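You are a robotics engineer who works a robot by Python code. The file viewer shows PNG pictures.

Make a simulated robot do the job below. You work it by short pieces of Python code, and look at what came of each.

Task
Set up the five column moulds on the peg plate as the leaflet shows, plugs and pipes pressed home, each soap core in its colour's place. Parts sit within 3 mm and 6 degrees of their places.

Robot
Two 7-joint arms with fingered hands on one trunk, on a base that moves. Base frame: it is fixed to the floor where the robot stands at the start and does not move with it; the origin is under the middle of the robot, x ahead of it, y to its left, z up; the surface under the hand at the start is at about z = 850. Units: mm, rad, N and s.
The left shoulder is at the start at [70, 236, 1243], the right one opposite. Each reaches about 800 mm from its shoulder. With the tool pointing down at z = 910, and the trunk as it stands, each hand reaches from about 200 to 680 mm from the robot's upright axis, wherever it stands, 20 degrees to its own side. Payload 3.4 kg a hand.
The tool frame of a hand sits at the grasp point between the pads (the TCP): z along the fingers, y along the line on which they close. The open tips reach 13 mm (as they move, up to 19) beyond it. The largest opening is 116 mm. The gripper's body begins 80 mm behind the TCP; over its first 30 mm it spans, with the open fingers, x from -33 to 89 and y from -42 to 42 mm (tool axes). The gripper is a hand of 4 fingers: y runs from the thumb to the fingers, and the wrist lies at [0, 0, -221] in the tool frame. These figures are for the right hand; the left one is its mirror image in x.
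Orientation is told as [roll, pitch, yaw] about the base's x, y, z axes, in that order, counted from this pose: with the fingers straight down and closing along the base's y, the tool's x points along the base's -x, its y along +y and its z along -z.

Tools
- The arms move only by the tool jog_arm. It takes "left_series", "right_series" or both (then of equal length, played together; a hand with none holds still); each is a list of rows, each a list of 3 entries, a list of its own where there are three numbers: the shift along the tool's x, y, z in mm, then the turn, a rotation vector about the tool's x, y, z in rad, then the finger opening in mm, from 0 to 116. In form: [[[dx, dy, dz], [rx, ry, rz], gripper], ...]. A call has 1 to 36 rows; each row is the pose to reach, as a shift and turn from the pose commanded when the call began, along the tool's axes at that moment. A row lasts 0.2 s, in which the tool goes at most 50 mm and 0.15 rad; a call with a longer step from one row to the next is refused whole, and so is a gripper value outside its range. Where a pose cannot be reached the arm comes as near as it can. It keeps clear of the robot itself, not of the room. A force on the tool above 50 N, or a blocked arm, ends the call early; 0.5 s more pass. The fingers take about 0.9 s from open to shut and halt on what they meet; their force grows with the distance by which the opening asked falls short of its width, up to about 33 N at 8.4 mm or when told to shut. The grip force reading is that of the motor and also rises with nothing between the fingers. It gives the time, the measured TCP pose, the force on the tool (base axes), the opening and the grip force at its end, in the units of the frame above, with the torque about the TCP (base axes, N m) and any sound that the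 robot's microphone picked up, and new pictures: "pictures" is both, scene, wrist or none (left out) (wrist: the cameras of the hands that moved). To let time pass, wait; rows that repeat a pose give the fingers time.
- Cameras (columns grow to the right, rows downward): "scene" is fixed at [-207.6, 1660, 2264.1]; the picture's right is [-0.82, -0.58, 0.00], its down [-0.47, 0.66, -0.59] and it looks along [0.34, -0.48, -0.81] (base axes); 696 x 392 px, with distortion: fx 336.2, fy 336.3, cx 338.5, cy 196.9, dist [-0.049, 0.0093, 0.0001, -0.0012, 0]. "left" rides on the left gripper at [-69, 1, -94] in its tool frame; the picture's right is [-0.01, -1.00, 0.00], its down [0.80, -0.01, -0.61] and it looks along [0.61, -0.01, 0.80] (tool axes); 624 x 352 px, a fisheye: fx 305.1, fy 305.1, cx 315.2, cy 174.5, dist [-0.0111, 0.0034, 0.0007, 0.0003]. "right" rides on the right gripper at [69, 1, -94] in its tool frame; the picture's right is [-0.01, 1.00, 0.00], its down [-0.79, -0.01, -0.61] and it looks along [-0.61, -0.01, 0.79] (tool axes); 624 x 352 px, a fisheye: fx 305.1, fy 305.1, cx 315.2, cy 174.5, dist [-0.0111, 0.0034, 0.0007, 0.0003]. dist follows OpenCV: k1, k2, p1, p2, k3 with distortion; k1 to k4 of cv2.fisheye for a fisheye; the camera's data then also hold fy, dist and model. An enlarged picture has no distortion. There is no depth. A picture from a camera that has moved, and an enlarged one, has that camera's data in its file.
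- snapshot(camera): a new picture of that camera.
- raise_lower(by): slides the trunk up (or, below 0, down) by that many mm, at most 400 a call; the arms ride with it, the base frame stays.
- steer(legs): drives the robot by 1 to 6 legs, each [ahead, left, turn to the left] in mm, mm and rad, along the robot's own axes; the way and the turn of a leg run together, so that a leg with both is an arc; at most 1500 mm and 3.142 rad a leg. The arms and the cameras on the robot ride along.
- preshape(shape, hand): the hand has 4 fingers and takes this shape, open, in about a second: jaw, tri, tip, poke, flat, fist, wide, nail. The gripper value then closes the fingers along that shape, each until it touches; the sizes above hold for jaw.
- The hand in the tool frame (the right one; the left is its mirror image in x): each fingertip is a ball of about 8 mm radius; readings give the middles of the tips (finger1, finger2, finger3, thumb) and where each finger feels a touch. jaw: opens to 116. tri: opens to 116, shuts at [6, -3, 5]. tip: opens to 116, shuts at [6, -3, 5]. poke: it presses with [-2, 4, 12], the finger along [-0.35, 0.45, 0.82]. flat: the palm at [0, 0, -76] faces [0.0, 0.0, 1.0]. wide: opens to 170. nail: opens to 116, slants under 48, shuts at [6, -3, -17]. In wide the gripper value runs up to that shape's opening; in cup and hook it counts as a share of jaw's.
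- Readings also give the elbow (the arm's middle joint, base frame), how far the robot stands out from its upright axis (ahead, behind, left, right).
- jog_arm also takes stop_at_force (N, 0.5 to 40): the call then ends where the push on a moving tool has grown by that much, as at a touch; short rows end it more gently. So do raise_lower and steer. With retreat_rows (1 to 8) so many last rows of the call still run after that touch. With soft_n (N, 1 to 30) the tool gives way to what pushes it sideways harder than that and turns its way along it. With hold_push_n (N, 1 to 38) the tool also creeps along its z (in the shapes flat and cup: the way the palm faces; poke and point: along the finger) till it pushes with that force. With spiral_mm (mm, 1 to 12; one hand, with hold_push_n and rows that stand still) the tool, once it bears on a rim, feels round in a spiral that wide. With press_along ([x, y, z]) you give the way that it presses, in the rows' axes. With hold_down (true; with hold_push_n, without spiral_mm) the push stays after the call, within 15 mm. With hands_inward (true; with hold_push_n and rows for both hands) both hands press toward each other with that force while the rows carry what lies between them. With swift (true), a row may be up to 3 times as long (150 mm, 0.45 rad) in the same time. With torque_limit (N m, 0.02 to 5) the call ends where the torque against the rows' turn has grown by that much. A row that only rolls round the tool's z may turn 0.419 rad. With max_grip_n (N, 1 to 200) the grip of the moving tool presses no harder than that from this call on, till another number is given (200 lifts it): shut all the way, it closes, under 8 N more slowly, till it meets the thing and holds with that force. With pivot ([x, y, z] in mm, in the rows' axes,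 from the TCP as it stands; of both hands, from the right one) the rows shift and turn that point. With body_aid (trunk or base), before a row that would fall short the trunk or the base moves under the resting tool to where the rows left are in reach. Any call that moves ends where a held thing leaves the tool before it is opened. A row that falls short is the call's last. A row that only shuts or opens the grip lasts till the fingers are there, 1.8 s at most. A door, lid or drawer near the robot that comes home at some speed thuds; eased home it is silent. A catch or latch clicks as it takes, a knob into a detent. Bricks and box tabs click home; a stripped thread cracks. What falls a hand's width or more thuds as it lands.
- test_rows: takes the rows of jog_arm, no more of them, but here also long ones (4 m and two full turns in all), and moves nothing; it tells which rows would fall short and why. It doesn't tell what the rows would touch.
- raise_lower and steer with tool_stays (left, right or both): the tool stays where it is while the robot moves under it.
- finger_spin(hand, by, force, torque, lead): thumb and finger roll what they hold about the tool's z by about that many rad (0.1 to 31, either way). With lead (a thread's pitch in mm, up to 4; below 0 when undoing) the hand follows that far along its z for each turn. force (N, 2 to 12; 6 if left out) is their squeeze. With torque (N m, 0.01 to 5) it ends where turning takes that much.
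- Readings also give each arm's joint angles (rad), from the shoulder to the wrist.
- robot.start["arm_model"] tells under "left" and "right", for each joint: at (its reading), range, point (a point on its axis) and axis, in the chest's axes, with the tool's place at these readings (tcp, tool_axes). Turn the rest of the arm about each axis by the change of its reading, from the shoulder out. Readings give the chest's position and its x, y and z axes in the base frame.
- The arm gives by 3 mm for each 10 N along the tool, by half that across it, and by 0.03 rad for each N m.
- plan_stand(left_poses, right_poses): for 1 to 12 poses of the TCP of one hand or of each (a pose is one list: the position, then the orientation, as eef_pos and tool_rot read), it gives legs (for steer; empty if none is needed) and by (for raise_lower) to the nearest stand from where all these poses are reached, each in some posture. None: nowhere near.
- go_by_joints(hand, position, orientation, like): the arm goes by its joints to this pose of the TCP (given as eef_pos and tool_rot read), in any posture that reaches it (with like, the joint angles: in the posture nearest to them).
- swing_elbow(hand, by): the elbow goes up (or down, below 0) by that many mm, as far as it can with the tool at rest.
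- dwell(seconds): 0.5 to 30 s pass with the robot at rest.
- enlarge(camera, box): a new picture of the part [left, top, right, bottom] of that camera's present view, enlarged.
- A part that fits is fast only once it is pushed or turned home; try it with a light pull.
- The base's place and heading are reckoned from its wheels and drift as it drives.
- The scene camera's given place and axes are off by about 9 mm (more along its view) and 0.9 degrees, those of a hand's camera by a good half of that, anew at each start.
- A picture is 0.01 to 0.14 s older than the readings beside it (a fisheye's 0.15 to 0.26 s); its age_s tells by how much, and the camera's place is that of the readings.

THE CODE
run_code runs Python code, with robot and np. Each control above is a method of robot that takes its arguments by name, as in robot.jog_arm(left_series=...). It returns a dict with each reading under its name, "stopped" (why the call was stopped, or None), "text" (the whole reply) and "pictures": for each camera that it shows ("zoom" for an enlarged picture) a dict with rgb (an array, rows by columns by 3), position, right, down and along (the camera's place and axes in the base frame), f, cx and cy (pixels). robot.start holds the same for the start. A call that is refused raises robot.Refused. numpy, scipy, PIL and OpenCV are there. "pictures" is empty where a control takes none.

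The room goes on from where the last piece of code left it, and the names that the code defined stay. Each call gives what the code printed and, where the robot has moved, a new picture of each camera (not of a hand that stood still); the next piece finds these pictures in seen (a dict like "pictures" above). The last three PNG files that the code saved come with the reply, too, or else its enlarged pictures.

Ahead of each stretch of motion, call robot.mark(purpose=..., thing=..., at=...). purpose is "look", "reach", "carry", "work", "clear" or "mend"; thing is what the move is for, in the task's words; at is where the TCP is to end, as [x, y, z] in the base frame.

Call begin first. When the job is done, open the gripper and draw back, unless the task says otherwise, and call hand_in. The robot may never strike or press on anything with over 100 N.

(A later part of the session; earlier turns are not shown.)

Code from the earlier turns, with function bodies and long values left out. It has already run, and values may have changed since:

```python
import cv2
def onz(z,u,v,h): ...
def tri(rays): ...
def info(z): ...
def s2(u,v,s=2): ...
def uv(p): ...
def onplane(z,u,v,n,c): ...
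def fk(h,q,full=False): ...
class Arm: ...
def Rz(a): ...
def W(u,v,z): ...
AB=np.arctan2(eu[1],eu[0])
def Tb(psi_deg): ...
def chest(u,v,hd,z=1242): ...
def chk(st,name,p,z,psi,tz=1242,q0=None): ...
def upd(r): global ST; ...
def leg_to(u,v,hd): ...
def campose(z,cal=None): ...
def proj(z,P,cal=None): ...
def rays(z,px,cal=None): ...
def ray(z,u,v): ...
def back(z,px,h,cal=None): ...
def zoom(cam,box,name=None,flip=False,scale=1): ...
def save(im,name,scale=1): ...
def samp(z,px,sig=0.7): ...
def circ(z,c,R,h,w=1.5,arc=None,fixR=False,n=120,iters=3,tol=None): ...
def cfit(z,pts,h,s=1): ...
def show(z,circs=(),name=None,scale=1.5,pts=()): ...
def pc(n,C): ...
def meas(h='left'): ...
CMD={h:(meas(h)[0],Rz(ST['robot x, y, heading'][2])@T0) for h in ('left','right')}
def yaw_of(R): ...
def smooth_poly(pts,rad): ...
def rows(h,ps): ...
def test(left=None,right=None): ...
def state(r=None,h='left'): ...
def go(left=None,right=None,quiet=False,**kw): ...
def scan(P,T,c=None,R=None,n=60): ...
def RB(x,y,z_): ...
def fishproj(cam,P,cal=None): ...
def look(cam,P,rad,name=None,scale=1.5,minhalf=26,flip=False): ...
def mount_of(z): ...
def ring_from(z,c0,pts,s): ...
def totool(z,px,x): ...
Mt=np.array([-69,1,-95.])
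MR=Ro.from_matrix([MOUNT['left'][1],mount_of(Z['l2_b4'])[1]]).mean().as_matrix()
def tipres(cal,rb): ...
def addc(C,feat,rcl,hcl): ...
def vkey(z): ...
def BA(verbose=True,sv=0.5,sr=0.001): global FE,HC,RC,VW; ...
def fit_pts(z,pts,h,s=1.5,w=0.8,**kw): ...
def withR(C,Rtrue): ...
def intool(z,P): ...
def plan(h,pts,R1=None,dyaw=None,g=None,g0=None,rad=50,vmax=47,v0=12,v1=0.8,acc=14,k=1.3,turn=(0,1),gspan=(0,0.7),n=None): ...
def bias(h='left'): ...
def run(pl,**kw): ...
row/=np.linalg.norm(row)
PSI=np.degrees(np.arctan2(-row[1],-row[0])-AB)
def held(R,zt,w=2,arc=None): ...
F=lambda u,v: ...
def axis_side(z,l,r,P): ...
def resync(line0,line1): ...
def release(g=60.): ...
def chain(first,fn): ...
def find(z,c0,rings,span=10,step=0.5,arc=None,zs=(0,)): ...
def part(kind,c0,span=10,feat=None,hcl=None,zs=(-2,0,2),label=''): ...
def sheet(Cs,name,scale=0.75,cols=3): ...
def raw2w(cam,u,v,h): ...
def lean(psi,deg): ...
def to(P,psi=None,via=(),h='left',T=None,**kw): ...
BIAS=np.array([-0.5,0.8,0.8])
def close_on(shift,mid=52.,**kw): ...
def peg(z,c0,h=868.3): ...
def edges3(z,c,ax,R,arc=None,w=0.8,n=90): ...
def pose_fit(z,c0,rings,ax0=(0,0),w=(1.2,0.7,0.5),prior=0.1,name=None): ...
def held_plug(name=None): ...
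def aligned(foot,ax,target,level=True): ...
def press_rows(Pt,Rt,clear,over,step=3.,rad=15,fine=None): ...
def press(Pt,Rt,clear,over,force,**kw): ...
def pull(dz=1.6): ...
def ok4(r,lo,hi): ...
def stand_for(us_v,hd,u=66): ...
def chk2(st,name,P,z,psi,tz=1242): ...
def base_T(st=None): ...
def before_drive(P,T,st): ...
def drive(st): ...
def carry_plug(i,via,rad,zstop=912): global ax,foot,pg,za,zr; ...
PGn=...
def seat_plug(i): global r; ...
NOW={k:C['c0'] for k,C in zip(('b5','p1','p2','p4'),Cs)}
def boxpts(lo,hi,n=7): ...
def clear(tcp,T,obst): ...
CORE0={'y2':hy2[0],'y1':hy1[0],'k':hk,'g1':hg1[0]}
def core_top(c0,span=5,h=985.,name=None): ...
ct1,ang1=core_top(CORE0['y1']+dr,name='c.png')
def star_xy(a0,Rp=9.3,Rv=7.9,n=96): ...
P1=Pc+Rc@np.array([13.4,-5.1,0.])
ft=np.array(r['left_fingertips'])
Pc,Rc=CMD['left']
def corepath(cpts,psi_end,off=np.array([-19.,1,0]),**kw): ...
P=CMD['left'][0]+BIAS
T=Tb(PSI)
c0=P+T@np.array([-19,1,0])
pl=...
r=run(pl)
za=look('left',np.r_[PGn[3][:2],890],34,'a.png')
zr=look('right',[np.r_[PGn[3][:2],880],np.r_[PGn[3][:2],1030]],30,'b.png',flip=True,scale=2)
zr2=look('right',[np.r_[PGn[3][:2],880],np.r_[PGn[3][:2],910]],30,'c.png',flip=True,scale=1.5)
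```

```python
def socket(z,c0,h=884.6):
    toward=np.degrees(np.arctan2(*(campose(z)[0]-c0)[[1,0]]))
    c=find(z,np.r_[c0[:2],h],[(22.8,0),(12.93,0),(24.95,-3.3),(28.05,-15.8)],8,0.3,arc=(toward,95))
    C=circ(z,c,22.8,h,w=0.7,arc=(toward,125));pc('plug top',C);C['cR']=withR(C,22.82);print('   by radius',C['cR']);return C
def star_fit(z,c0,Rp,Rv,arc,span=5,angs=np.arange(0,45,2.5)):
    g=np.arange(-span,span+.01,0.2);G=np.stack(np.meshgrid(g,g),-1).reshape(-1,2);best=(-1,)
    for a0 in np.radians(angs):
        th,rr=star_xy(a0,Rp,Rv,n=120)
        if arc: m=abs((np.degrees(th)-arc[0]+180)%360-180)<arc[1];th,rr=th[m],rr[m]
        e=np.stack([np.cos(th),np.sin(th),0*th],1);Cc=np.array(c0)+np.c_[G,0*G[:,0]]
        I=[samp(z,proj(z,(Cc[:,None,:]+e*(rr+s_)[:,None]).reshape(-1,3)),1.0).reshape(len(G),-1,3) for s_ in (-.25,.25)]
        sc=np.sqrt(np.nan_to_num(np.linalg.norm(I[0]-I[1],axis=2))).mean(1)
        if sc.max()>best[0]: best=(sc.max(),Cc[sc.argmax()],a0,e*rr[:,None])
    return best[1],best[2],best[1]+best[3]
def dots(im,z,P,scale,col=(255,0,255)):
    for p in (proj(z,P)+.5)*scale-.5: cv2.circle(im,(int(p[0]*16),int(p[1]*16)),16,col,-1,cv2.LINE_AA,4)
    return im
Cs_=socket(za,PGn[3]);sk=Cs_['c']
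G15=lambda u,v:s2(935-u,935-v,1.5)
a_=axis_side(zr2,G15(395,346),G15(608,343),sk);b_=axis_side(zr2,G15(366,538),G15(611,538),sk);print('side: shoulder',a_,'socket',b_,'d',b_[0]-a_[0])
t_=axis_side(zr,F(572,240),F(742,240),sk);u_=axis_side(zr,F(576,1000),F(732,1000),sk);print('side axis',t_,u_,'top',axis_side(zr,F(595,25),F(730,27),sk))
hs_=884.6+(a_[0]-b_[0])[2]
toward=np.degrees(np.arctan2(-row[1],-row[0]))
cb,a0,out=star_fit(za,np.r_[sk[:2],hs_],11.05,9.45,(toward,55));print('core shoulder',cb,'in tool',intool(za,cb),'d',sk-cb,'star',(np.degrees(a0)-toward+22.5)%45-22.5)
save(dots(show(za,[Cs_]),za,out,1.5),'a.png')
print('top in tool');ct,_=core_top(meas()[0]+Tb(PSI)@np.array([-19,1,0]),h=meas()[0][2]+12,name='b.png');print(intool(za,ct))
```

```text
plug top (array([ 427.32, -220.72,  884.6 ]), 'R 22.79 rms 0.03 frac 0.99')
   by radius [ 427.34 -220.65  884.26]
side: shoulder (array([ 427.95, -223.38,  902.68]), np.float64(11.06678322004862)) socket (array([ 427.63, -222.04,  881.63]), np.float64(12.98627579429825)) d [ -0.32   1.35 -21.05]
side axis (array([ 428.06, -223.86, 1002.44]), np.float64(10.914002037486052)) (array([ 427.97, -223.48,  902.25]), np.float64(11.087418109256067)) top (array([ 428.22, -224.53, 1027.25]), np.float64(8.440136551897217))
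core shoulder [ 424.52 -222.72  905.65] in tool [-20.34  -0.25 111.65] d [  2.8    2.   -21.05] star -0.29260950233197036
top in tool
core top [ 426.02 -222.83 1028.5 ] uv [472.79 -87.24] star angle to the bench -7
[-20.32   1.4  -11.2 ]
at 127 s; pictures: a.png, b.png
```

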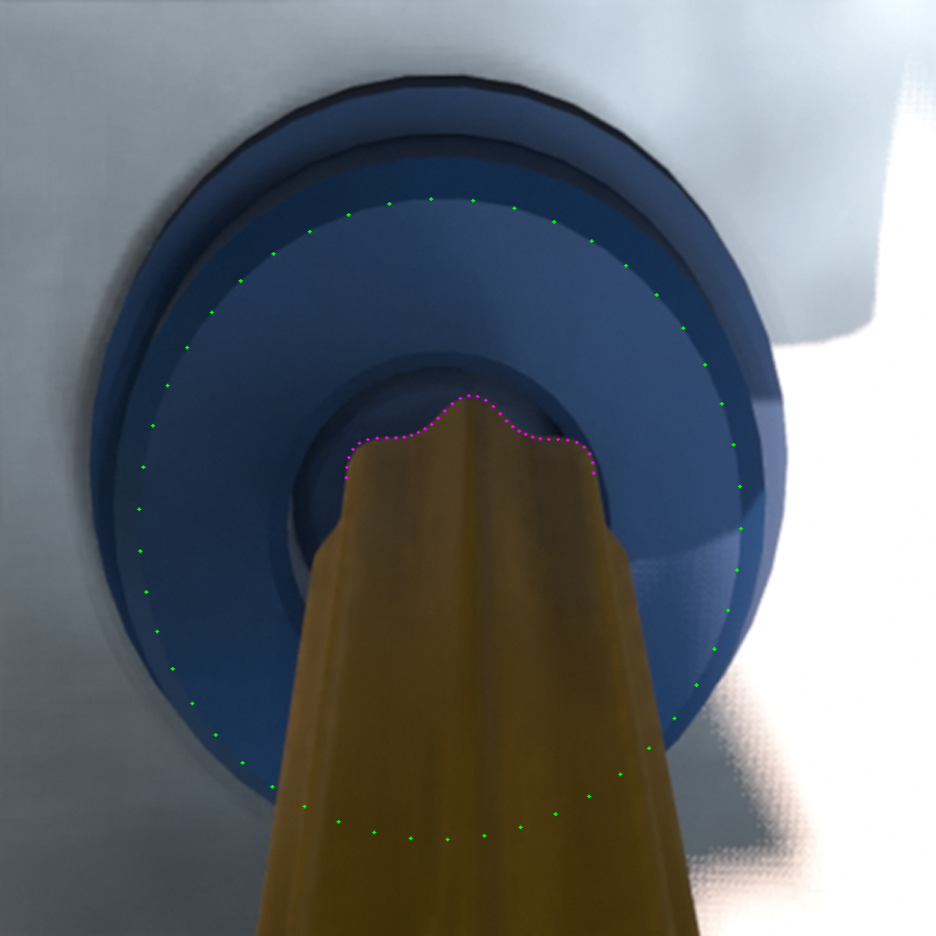

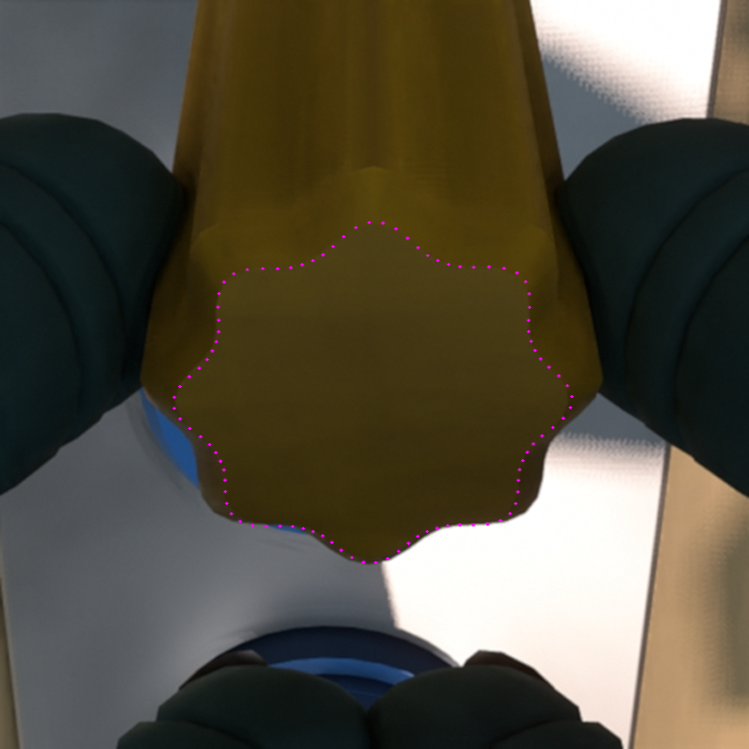

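```python
axc=(ct-cb)/np.linalg.norm(ct-cb);footc=cb-2.0*axc
Pt,Rt=aligned(footc,axc,np.r_[sk[:2],873.4])
r=press(Pt,Rt,clear=16,over=6,force=4,rad=8)
zr=look('right',[np.r_[PGn[3][:2],880],np.r_[PGn[3][:2],1010]],30,'a.png',flip=True,scale=2)
za=look('left',np.r_[PGn[3][:2],890],34,'b.png')
```

```text
t 130.2 tcp [ 436.9 -201.5  985.8] uv [477. -64.] yawb -97.7 meas-cmd [1.84 0.96 3.77] [-2.6   0.42  0.02] F [0.5, 0.7, 0.1] M [-0.01, 0.03, -0.01] w 11.4 gf 6.5
  q [1.246, 0.36, -1.299, 1.628, 1.26, -1.735, 1.627] elbow [ 501.  238. 1165.] chest z 1243.3
  STOP stopped in row 10 (left hand): the force on the tool changed by as much as was asked; the commanded pose now lies on the row's line, as far along as the tool got {'left_touch': [[-19.5, 11.7, 3.8], None, None, [-19.8, -9.6, 3.7]], "left joints allow a turn about the tool's z of": [4.538, -1.396], 'stopped in row 10 (left hand)': "the force on the tool changed by as much as was asked; the commanded pose now lies on the row's line, as far along as the tool got"}
  seat expected 987.829361396072 got 985.8 heard None
at 130 s; pictures: scene, left, a.png, b.png
```

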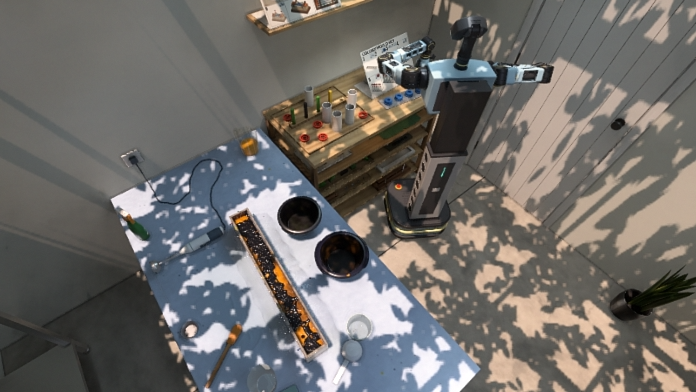

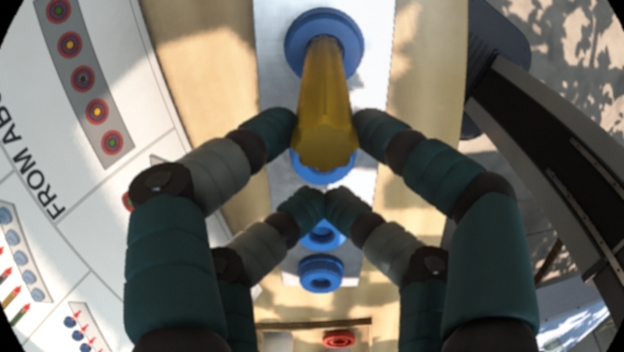

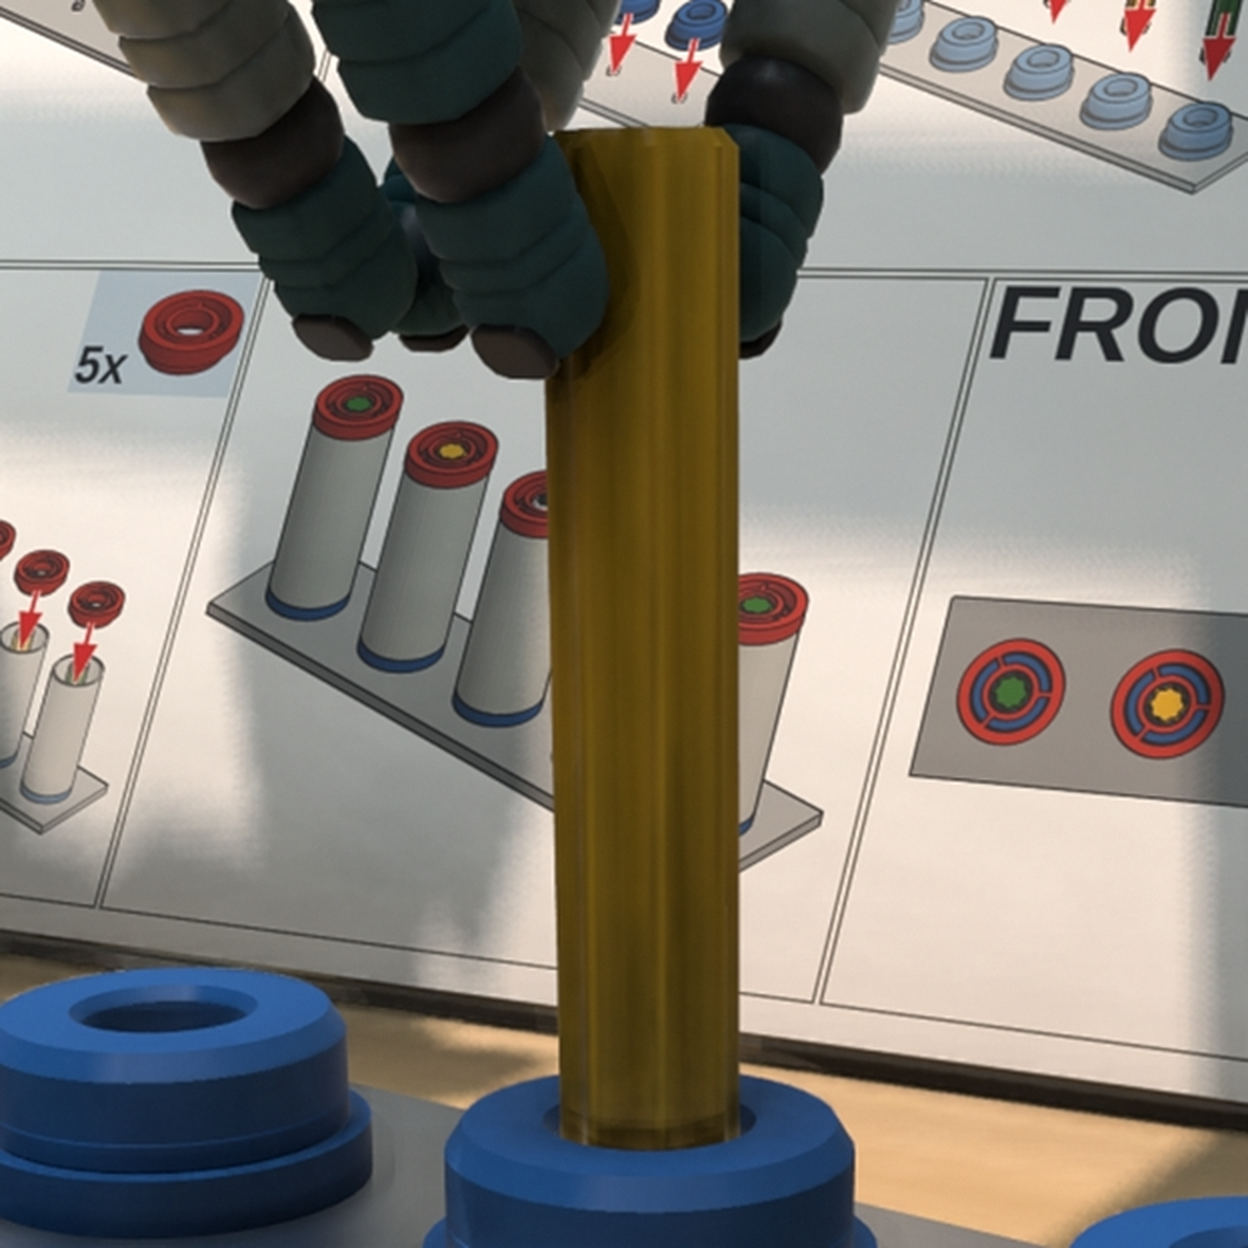

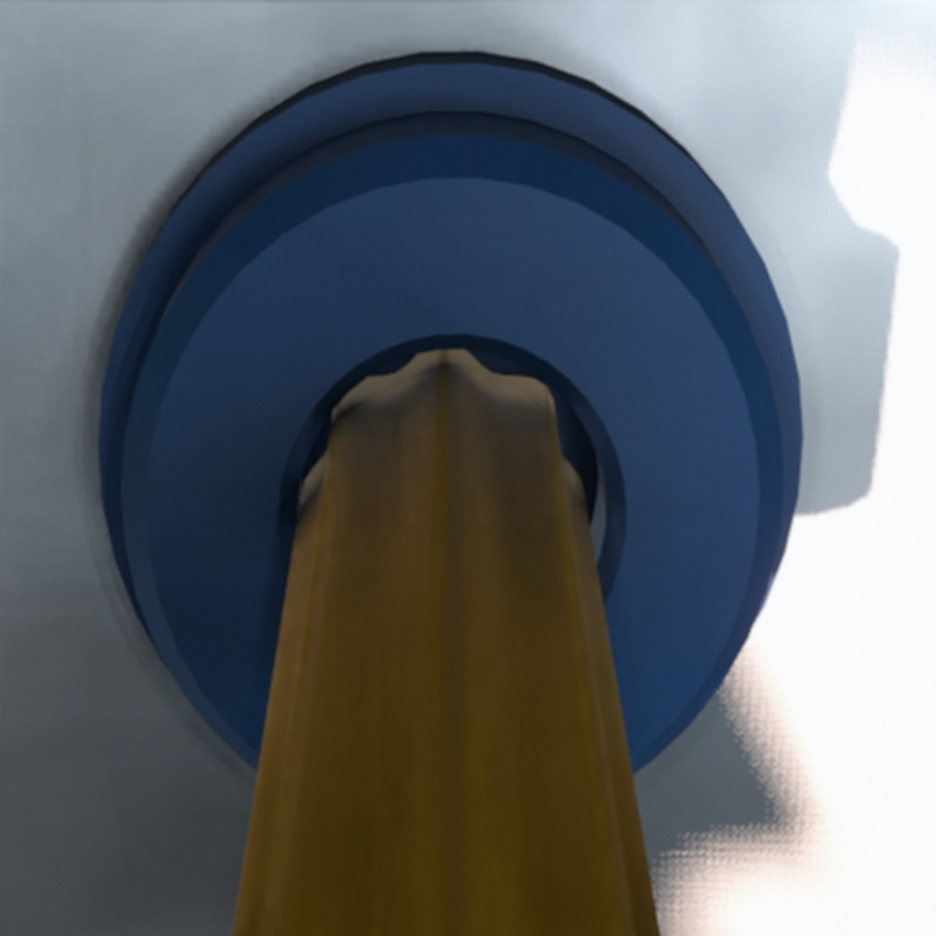

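```python
COREN={k:v+np.r_[779.0-CORE0['y2'][0],185.4-CORE0['y2'][1],0] for k,v in CORE0.items()}
print(COREN['y1'],ct1)
PIN=np.array([-19.3,0.8,0])
def reach_core(c,name,via,rad,psi=-89):
    P=meas()[0];T=Tb(psi);tgt=np.r_[c[:2],974.]-T@PIN
    pl=chain(release(44),lambda:to(tgt,T=T,via=[np.r_[P[:2],1035]]+via+[tgt+[0,0,58]],rad=[18]+rad+[32],turn=(0.1,0.8),v0=10))
    print(len(pl));print(np.array([uv(p[0]) for p in pl]).round(0).tolist())
    robot.mark(purpose='reach',thing=name,at=tgt.tolist())
    return run(pl)
def see_core(c):
    ct,ang=core_top(np.r_[c[:2],985],name='a.png')
    zz=look('left',np.r_[c[:2],876],20);tw=np.degrees(yaw_of(meas()[1]))
    Ch=circ(zz,np.r_[ct[:2],875.5],12.0,875.5,w=2.5,arc=(tw,85),fixR=True);pc('hole',Ch)
    a,b=intool(zz,ct),intool(zz,Ch['c']);print('top in tool',a,'hole in tool',b);return (a+b)/2,ct
r=reach_core(ct1,'yellow soap core',[W(530,150,1040),W(660,380,1040)],[100,80])
it,ct=see_core(ct1)
zr=look('right',[np.r_[PGn[3][:2],880],np.r_[PGn[3][:2],1010]],30,'b.png',flip=True,scale=1.5)
```

```text
[804.45 273.89 875.5 ] [804.02 273.41 985.  ]
20
[[475.0, -65.0, 985.0], [476.0, -65.0, 1002.0], [479.0, -59.0, 1031.0], [489.0, -18.0, 1035.0], [500.0, 28.0, 1036.0], [512.0, 73.0, 1037.0], [526.0, 117.0, 1038.0], [543.0, 161.0, 1039.0], [562.0, 203.0, 1039.0], [584.0, 244.0, 1039.0], [607.0, 284.0, 1039.0], [630.0, 325.0, 1039.0], [649.0, 367.0, 1039.0], [665.0, 411.0, 1037.0], [676.0, 456.0, 1035.0], [684.0, 501.0, 1030.0], [687.0, 517.0, 1000.0], [687.0, 517.0, 981.0], [687.0, 517.0, 975.0], [687.0, 517.0, 973.0]]
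t 136.2 tcp [808.8 292.7 971.3] uv [686. 518.] yawb -89.1 meas-cmd [-0.33  1.33 -1.9 ] [-1.04 -3.28  0.81] F [0.2, -0.7, 0.0] M [-0.04, 0.0, 0.0] w 45.0 gf 0.0
  q [1.012, 1.73, -1.267, 1.377, 1.705, -1.339, 0.225] elbow [ 387.  553. 1259.] chest z 1242.9
    {"left joints allow a turn about the tool's z of": [3.142, -2.793]}
core top [803.27 274.16 985.  ] uv [686.65 498.93] star angle to the bench 2
hole (array([803.5 , 275.14, 875.5 ]), 'R 12.00 rms 0.07 frac 0.91')
top in tool [-20.98  -0.57 -14.11] hole in tool [-19.98  -1.08  95.39]
at 136 s; pictures: scene, left, a.png, b.png
```

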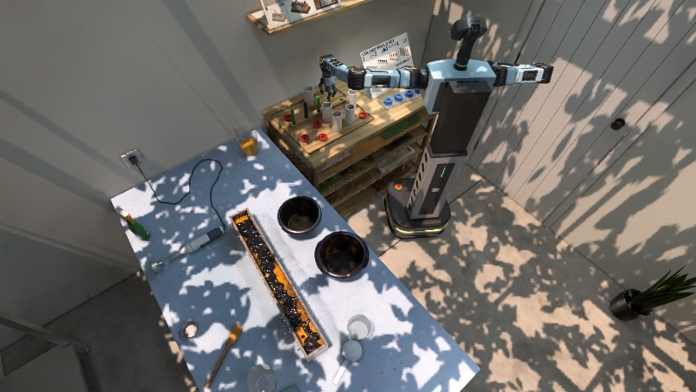

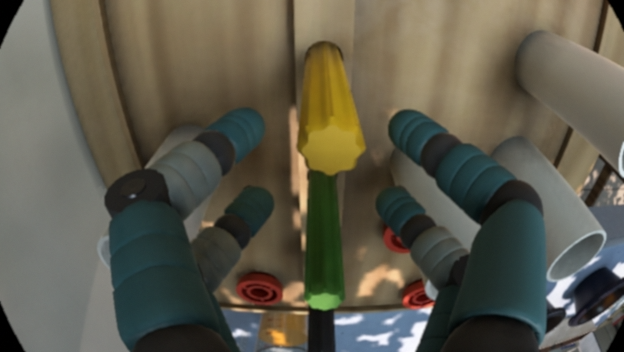

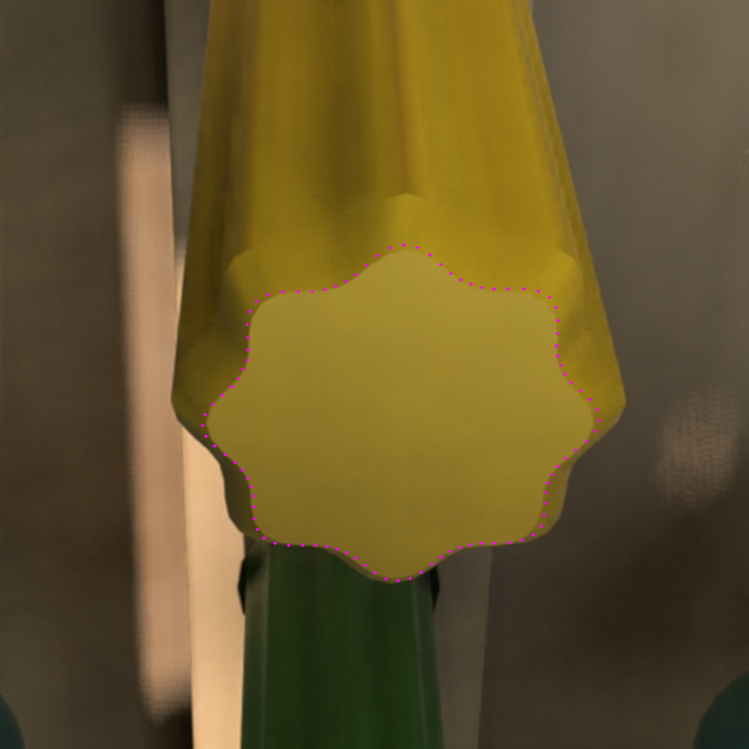

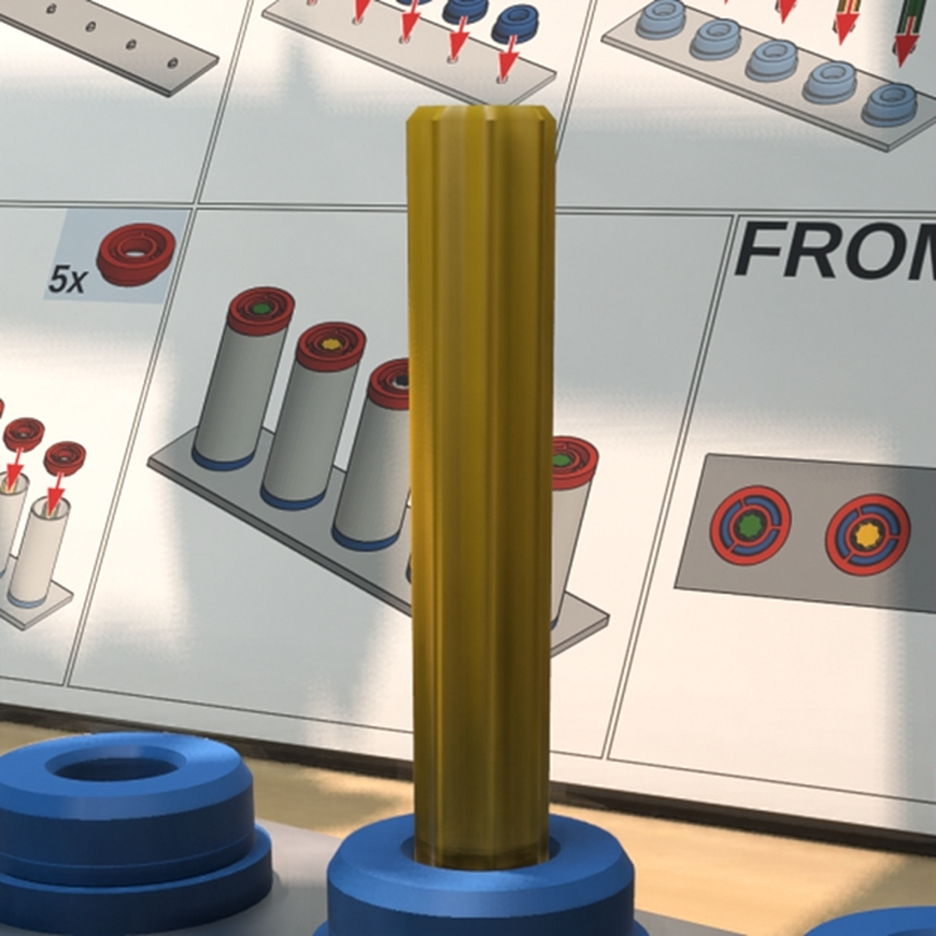

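```python
def pinch(it):
    Pc,Rc=CMD['left'];P1=Pc+Rc@np.array([it[0]-PIN[0],it[1]-0.3,0.])
    r=go([(P1,Rc,33.),(P1,Rc,0.)],max_grip_n=10);print(r['left_fingertips'])
    t=r.get('left_touch') or [None]*4
    return t[0] is not None and t[3] is not None and abs(t[0][0]+19)<3 and abs(t[3][0]+19)<3
def carry_core(i,name,via,rad,zend=1015):
    Pc,Rc=CMD['left'];first=[(Pc+[0,0,dz],Rc,0.) for dz in (0.7,3.5,9)]
    P=Pc+BIAS;c0=P+Tb(PSI)@np.array([-19,1,0])
    pl=chain(first,lambda:corepath([np.r_[c0[:2],1030]]+via+[np.r_[PGn[i][:2],zend]],PSI,rad=[20]+rad,vmax=40,acc=8,v0=8,turn=(0.1,0.8)))
    print(len(pl));print(np.array([uv(p[0]) for p in pl]).round(0).tolist())
    robot.mark(purpose='carry',thing=name,at=(np.r_[PGn[i][:2],986]+19*row).tolist())
    return run(pl)
def see_held_core(i,ztop):
    global sk,cb,ct,za,zr2
    za=look('left',np.r_[PGn[i][:2],890],36);Cs_=socket(za,PGn[i]);sk=Cs_['c']
    P,R=meas();o,Rc=campose(za,np.zeros(6));tcpz=(o-Rc@MR.T@Mt)[2]
    ct,_=core_top(P+R@np.array([-19,1,0]),h=tcpz-ztop);tw=np.degrees(yaw_of(R))
    cb,a0,out=star_fit(za,np.r_[ct[:2],ct[2]-122.85],11.05,9.45,(tw,55),span=7)
    print('core shoulder',cb,'in tool',intool(za,cb),'top in tool',intool(za,ct),'d',sk-cb,'star',(np.degrees(a0-AB)-PSI+22.5)%45-22.5)
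    save(dots(show(za,[Cs_],None,1.2),za,out,1.2),'a.png')
    zr2=look('right',[np.r_[sk[:2],880],np.r_[sk[:2],910]],30)
    side_check(zr2,sk,[(cb,11.05)],'b.png')
def side_check(z,sk,rings,name,scale=1.3):
    """shift the right camera's view onto the plug, then draw what the left camera found"""
    o=campose(z)[0];los=(sk-o)/np.linalg.norm(sk-o);e1=np.cross(los,[0,0,1]);e1/=np.linalg.norm(e1);e2=np.cross(e1,los)
    th=np.linspace(0,2*np.pi,90,endpoint=False);e=np.stack([np.cos(th),np.sin(th),0*th],1);near=(e@los<-0.1);best=(-1,)
    g=np.arange(-9,9.01,0.2);G=np.stack(np.meshgrid(g,g),-1).reshape(-1,2);Cc=sk+G[:,:1]*e1+G[:,1:]*e2;sc=0
    for R_,dz,m in ((22.8,0,th>-1),(12.93,0,th>-1),(24.95,-3.3,near),(28.05,-15.8,near),(28.05,-23.55,near)):
        px=proj(z,(Cc[:,None,:]+[0,0,dz]+e[m]*R_).reshape(-1,3)).reshape(len(G),-1,2);tg=np.gradient(proj(z,sk+[0,0,dz]+e*R_),axis=0)[m];nr=tg[:,::-1]*[1,-1]/np.linalg.norm(tg,axis=1)[:,None]
        sc=sc+np.sqrt(np.nan_to_num(np.linalg.norm(samp(z,px+1.5*nr,1.0)-samp(z,px-1.5*nr,1.0),axis=2))).mean(1)
    sh=Cc[sc.argmax()]-sk;im=show(z,[],None,scale)
    dots(im,z,sk+sh+e[::2]*22.8,scale,(0,255,0))
    for c,R_ in rings: dots(im,z,c+sh+e[::2]*R_,scale)
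    save(im[::-1,::-1],name);return sh
PGn[1]=(PGn[0]+PGn[2])/2;PGn[0]=[532.7,10.5,868.3];PGn[1]=(PGn[0]+PGn[2])/2
if pinch((it+[0.5,0,0])):
    r=carry_core(1,'yellow soap core',[W(686,345,1032),W(560,260,1032)],[50,70])
    see_held_core(1,-13.0)
```

```text
t 138.1 tcp [808.4 291.9 971.3] uv [686. 517.] yawb -89.1 meas-cmd [ 0.55  0.86 -1.9 ] [-1.04 -3.28  0.81] F [1.3, 0.1, 0.6] M [-0.04, 0.01, 0.05] w 15.1 gf 5.2
  q [1.012, 1.731, -1.267, 1.384, 1.705, -1.337, 0.229] elbow [ 391.  557. 1256.] chest z 1242.9
    {"left joints allow a turn about the tool's z of": [3.142, -2.793]}
[[-18.2, 18.2, 3.4], [18.6, 11.6, 3.1], [19.6, -6.4, 4.5], [-20.0, -19.1, 6.2]]
at 138 s; pictures: scene, left
```

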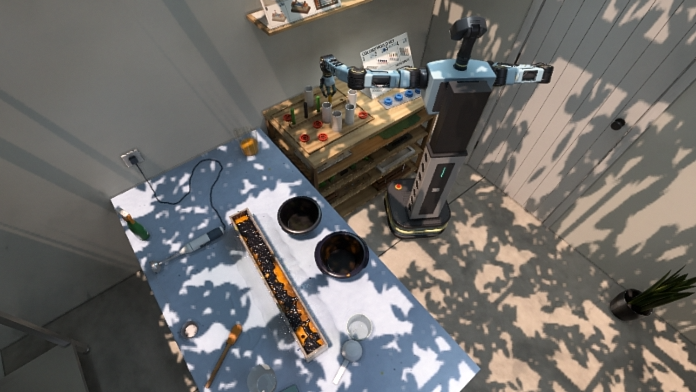

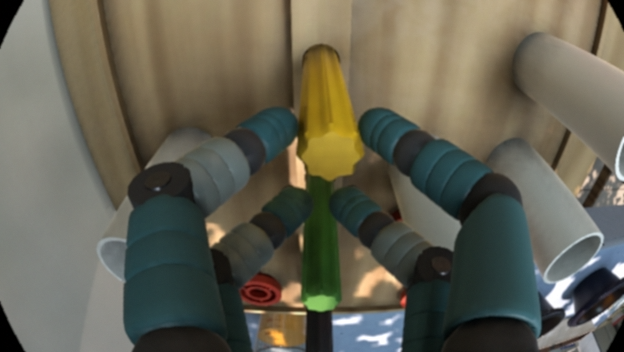

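```python
def pinched(r):
    t=r.get('left_touch') or [None]*4
    return t[0] is not None and t[3] is not None and abs(t[0][0]+19)<3 and abs(t[3][0]+19)<3
Pc,Rc=CMD['left'];r=go([(Pc,Rc,0.)]);print(r['left_fingertips'])
if pinched(r):
    r=carry_core(1,'yellow soap core',[W(686,345,1032),W(560,260,1032)],[50,70])
    see_held_core(1,-13.0)
```

```text
t 139.0 tcp [808.5 291.9 971.1] uv [686. 517.] yawb -89.1 meas-cmd [ 0.65  0.86 -2.1 ] [-1.04 -3.28  0.81] F [-0.1, -0.4, 0.5] M [0.0, 0.0, -0.03] w 13.9 gf 9.9
  q [1.012, 1.731, -1.267, 1.384, 1.705, -1.337, 0.229] elbow [ 391.  557. 1256.] chest z 1242.9
    {'left_mean force': [0.16, 0.04, -0.15], 'left_touch': [[-17.9, 10.6, 3.7], None, None, [-16.9, -10.6, 3.8]], 'right_mean force': [-0.17, -0.04, 0.07], "left joints allow a turn about the tool's z of": [3.142, -2.793]}
[[-18.8, 16.8, 3.7], [19.3, 7.7, 3.7], [18.7, -3.4, 2.8], [-19.1, -15.5, 3.5]]
21
[[686.0, 516.0, 974.0], [686.0, 516.0, 977.0], [686.0, 516.0, 982.0], [686.0, 516.0, 994.0], [686.0, 516.0, 1013.0], [686.0, 498.0, 1029.0], [687.0, 464.0, 1030.0], [687.0, 425.0, 1030.0], [684.0, 386.0, 1031.0], [666.0, 352.0, 1031.0], [636.0, 328.0, 1031.0], [604.0, 305.0, 1031.0], [576.0, 278.0, 1030.0], [554.0, 247.0, 1028.0], [537.0, 211.0, 1025.0], [524.0, 176.0, 1021.0], [513.0, 146.0, 1018.0], [505.0, 124.0, 1016.0], [500.0, 109.0, 1015.0], [498.0, 103.0, 1014.0], [497.0, 102.0, 1014.0]]
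t 144.1 tcp [ 505.5  -48.1 1013.8] uv [497. 103.] yawb -97.4 meas-cmd [ 0.47  1.07 -0.4 ] [-1.14  0.35  4.02] F [0.3, 0.5, -0.3] M [0.01, -0.01, 0.0] w 13.9 gf 10.2
  q [1.183, 0.977, -1.178, 2.166, 1.426, -1.74, 1.566] elbow [ 499.  404. 1188.] chest z 1243.5
    {'left_touch': [[-18.1, 11.5, 3.2], None, None, [-17.0, -10.7, 3.2]], "left joints allow a turn about the tool's z of": [4.538, -1.396]}
plug top (array([496.65, -67.02, 884.6 ]), 'R 22.76 rms 0.03 frac 0.99')
   by radius [496.7  -66.89 883.98]
core top [ 497.25  -63.04 1026.5 ] uv [493.72  86.45] star angle to the bench -7
core shoulder [497.05 -63.64 903.65] in tool [-17.54  -0.57 109.87] top in tool [-17.09  -0.1  -12.98] d [ -0.4   -3.37 -19.05] star -0.29260950233197036
at 144 s; pictures: scene, left, a.png, b.png
```

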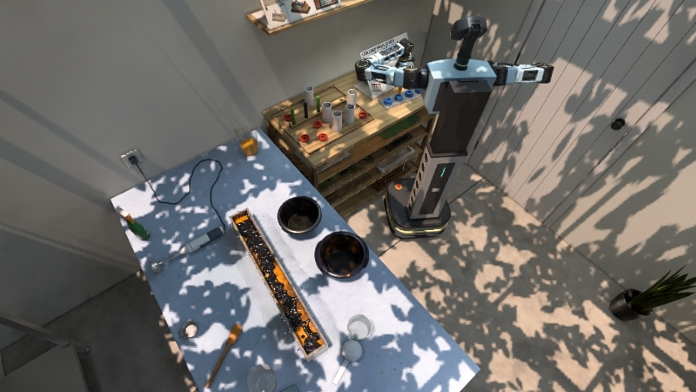

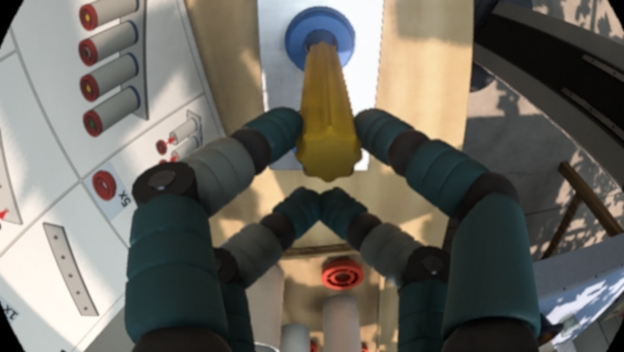

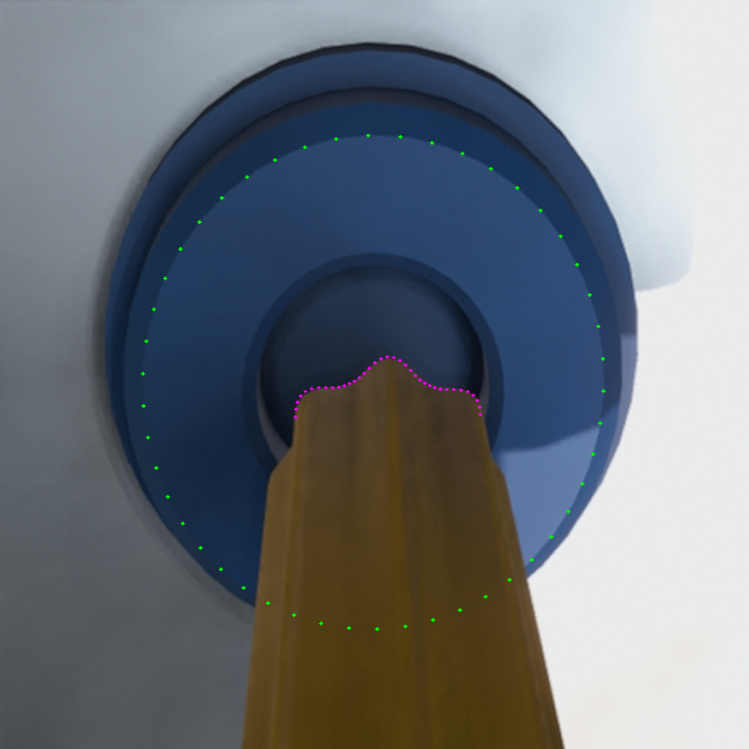

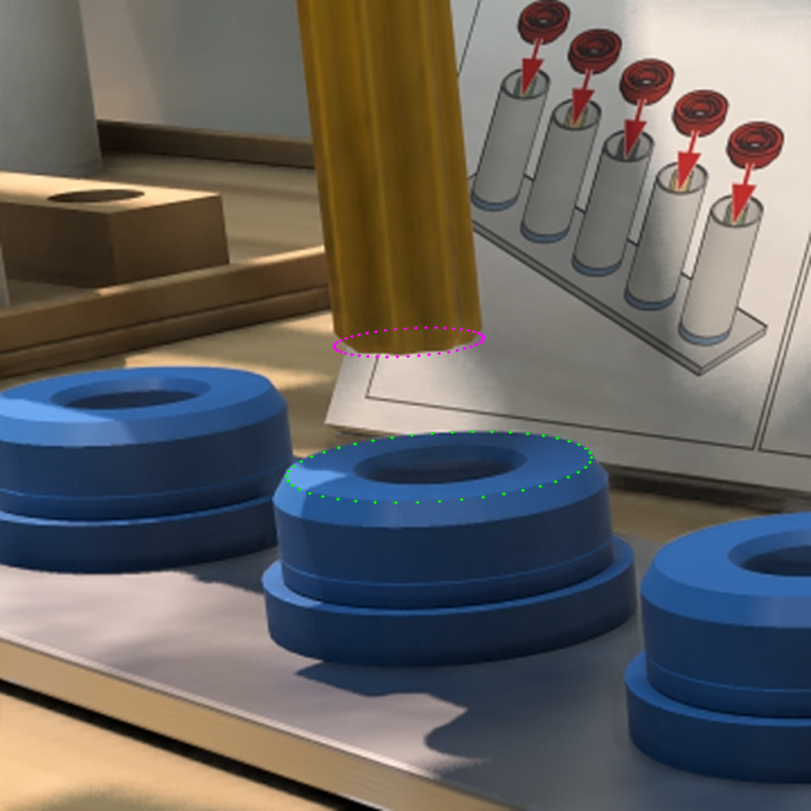

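```python
def seat_core(dz=0.):
    global r
    o=campose(za)[0];k=(cb[2]+dz-o[2])/(cb[2]-o[2]);cb2=o+(cb-o)*k;k=(ct[2]+dz-o[2])/(ct[2]-o[2]);ct2=o+(ct-o)*k
    axc=(ct2-cb2)/np.linalg.norm(ct2-cb2);print('tilt',np.degrees(axc[:2]))
    Pt,Rt=aligned(cb2-2.0*axc,axc,np.r_[sk[:2],873.2]);z0=meas()[0][2];want=CMD['left'][0][2]-Pt[2]
    r=press(Pt,Rt,clear=16,over=6,force=4,rad=8);went=z0-meas()[0][2];print('went down',went,'of',want)
    return bool(r['stopped']) and went>want-2.5
if seat_core(1.9):
    PGn[1][:2]=sk[:2]
    COREN={k:v+[-0.8,0.6,0] for k,v in COREN.items()}
    r=reach_core(COREN['g2'],'green soap core',[W(570,250,1040),W(675,420,1040)],[80,80])
    it,ct=see_core(COREN['g2'])
    zr=look('right',[np.r_[PGn[1][:2],880],np.r_[PGn[3][:2],1010]],40,'b.png',flip=True,scale=1.5)
```

```text
tilt [-0.03 -0.07]
t 146.8 tcp [506.2 -49.9 982.9] uv [498. 102.] yawb -97.4 meas-cmd [1.34 2.04 4.07] [-1.79  0.64  4.02] F [-0.6, 0.0, 0.7] M [0.01, 0.07, -0.01] w 14.2 gf 10.2
  q [1.126, 0.972, -1.216, 2.145, 1.349, -1.681, 1.546] elbow [ 499.  406. 1176.] chest z 1243.4
  STOP stopped in row 10 (left hand): the force on the tool changed by as much as was asked; the commanded pose now lies on the row's line, as far along as the tool got {'left_touch': [[-18.1, 10.2, 4.4], None, None, [-17.9, -10.8, 4.1]], "left joints allow a turn about the tool's z of": [4.538, -1.396], 'stopped in row 10 (left hand)': "the force on the tool changed by as much as was asked; the commanded pose now lies on the row's line, as far along as the tool got"}
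  seat expected 984.6303346394377 got 982.9 heard None
went down 30.899999999999977 of 30.369665360562294
19
[[498.0, 99.0, 982.0], [498.0, 100.0, 998.0], [500.0, 103.0, 1027.0], [517.0, 138.0, 1035.0], [537.0, 179.0, 1037.0], [557.0, 220.0, 1038.0], [579.0, 260.0, 1039.0], [602.0, 299.0, 1039.0], [625.0, 338.0, 1039.0], [648.0, 377.0, 1039.0], [665.0, 419.0, 1038.0], [676.0, 464.0, 1037.0], [680.0, 509.0, 1035.0], [682.0, 554.0, 1034.0], [683.0, 597.0, 1027.0], [684.0, 610.0, 998.0], [684.0, 610.0, 980.0], [684.0, 610.0, 975.0], [684.0, 610.0, 973.0]]
t 152.7 tcp [832.6 384.4 972.5] uv [682. 613.] yawb -88.9 meas-cmd [-1.01  3.03 -0.7 ] [-3.76  1.67  3.8 ] F [-0.5, -0.1, -0.8] M [0.0, 0.03, -0.02] w 45.0 gf 0.0
  q [0.976, 1.724, -1.293, 1.058, 1.81, -1.342, -0.103] elbow [ 391.  553. 1257.] chest z 1242.7
    {"left joints allow a turn about the tool's z of": [2.793, -2.967]}
core top [829.01 361.16 985.  ] uv [685.57 589.65] star angle to the bench 2
hole (array([829.38, 361.65, 875.5 ]), 'R 12.00 rms 0.06 frac 0.93')
top in tool [-23.21   1.45 -12.15] hole in tool [-22.02   1.25  97.34]
at 153 s; pictures: scene, left, a.png, b.png
```

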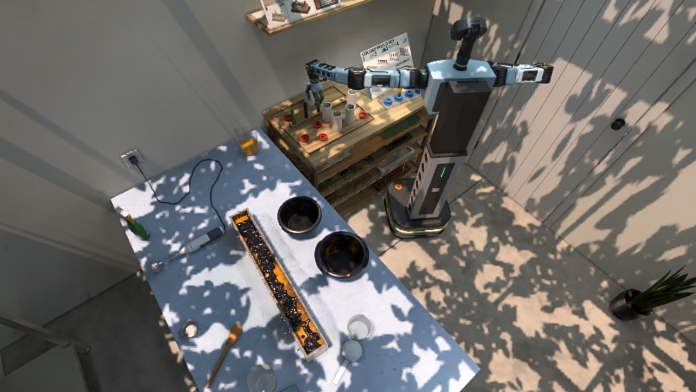

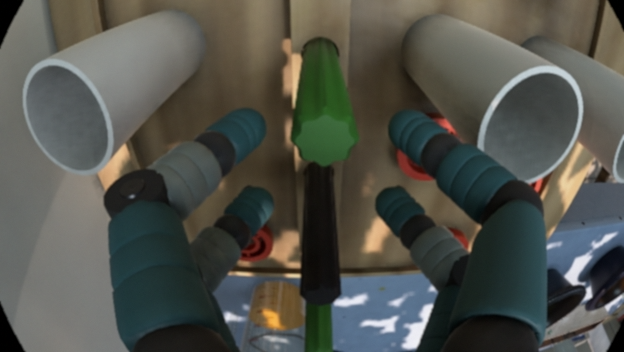

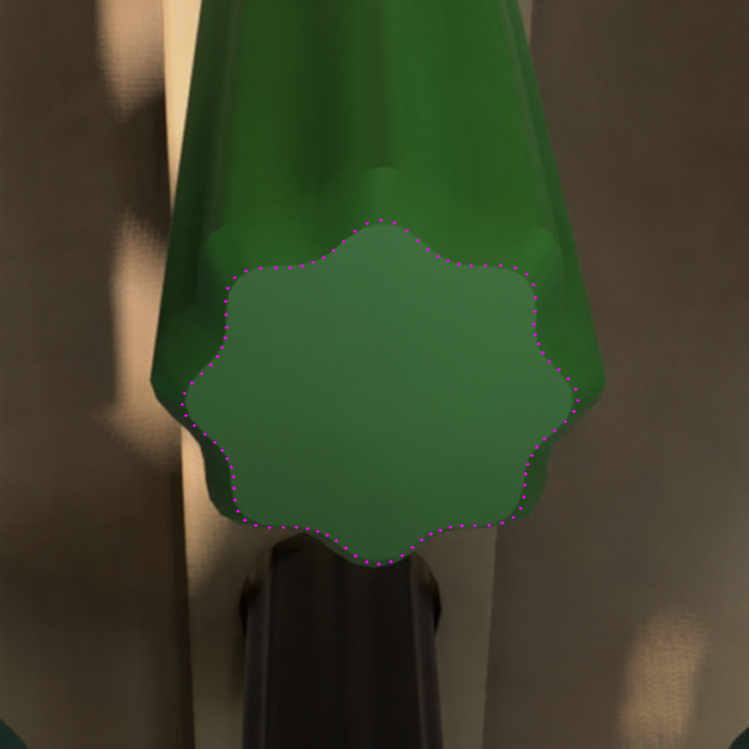

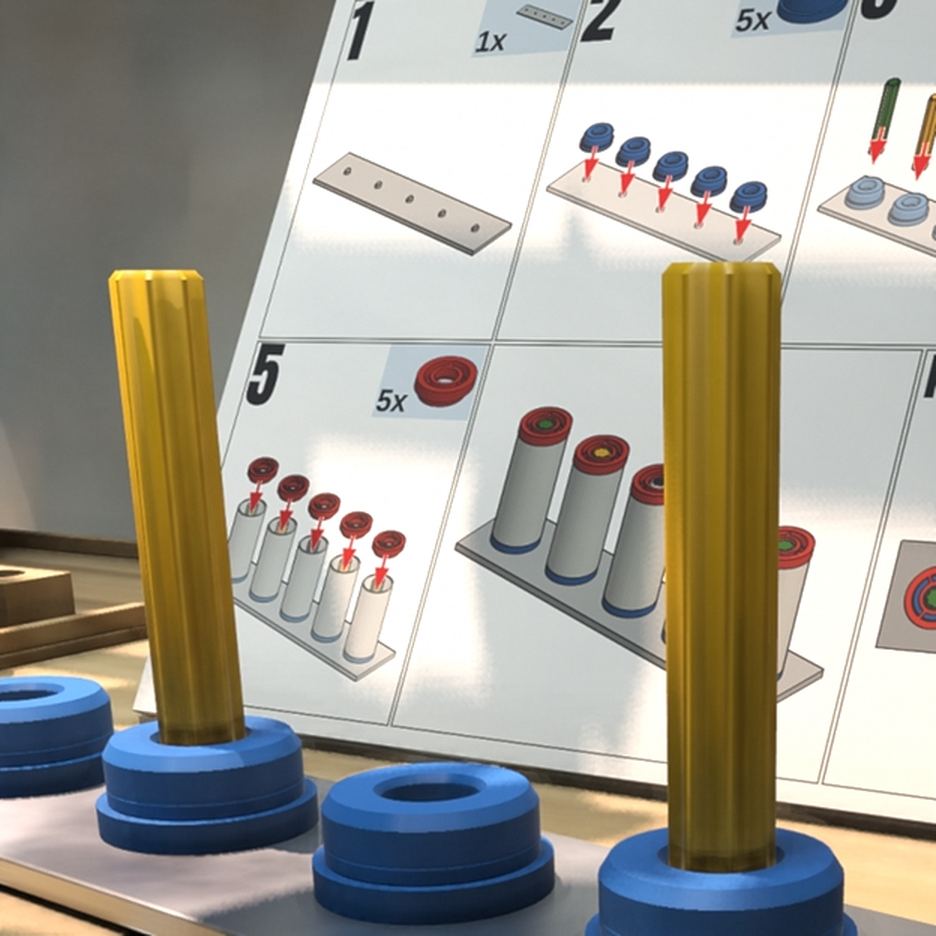

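```python
def pinch(dx,dy):
    Pc,Rc=CMD['left'];P1=Pc+Rc@np.array([dx,dy,0.])
    r=go([(P1,Rc,33.),(P1,Rc,0.),(P1,Rc,0.)],max_grip_n=10);print(r['left_fingertips']);return pinched(r)
Cp=[part('pipe',raw2w('left',67,116,977),5,label='p5'),part('pipe',raw2w('left',532,124,977),5,label='p4')]
NOW['p5']=Cp[0]['c0'];NOW['p4']=Cp[1]['c0']
nrm=np.array([row[1],-row[0],0])   # toward the leaflet
if pinch(-1.9,0.9):
    f=lambda i,s=0:np.r_[(PGn[i]-48*nrm+s*row)[:2],1032]
    r=carry_core(4,'green soap core',[W(686,345,1032),f(0,30),f(3,-30)],[50,70,45])
    see_held_core(4,-14.3)
```

```text
p5 at given height [930.98 323.21 977.  ] uv [794.2 583.5] | by radius [931.37 323.23 976.69] rms 0.06 frac 0.97
p4 at given height [747.16 381.53 977.  ] uv [601.4 585. ] | by radius [746.53 382.13 976.22] rms 0.08 frac 0.84
t 155.0 tcp [834.2 382.6 974. ] uv [684. 612.] yawb -88.9 meas-cmd [0.26 3.3  0.8 ] [-3.76  1.67  3.8 ] F [0.7, 0.1, 0.2] M [0.0, 0.01, -0.03] w 14.6 gf 3.3
  q [0.976, 1.721, -1.288, 1.061, 1.806, -1.346, -0.094] elbow [ 390.  552. 1257.] chest z 1242.7
    {'left_mean force': [0.04, 0.04, -0.07], 'right_mean force': [-0.08, -0.02, -0.25], "left joints allow a turn about the tool's z of": [2.793, -2.967]}
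[[-18.9, 20.3, 4.7], [19.2, 7.5, 4.1], [18.9, -7.6, 5.2], [-19.4, -18.7, 4.0]]
at 155 s; pictures: scene, left, 230_zoom.png, 231_zoom.png
```

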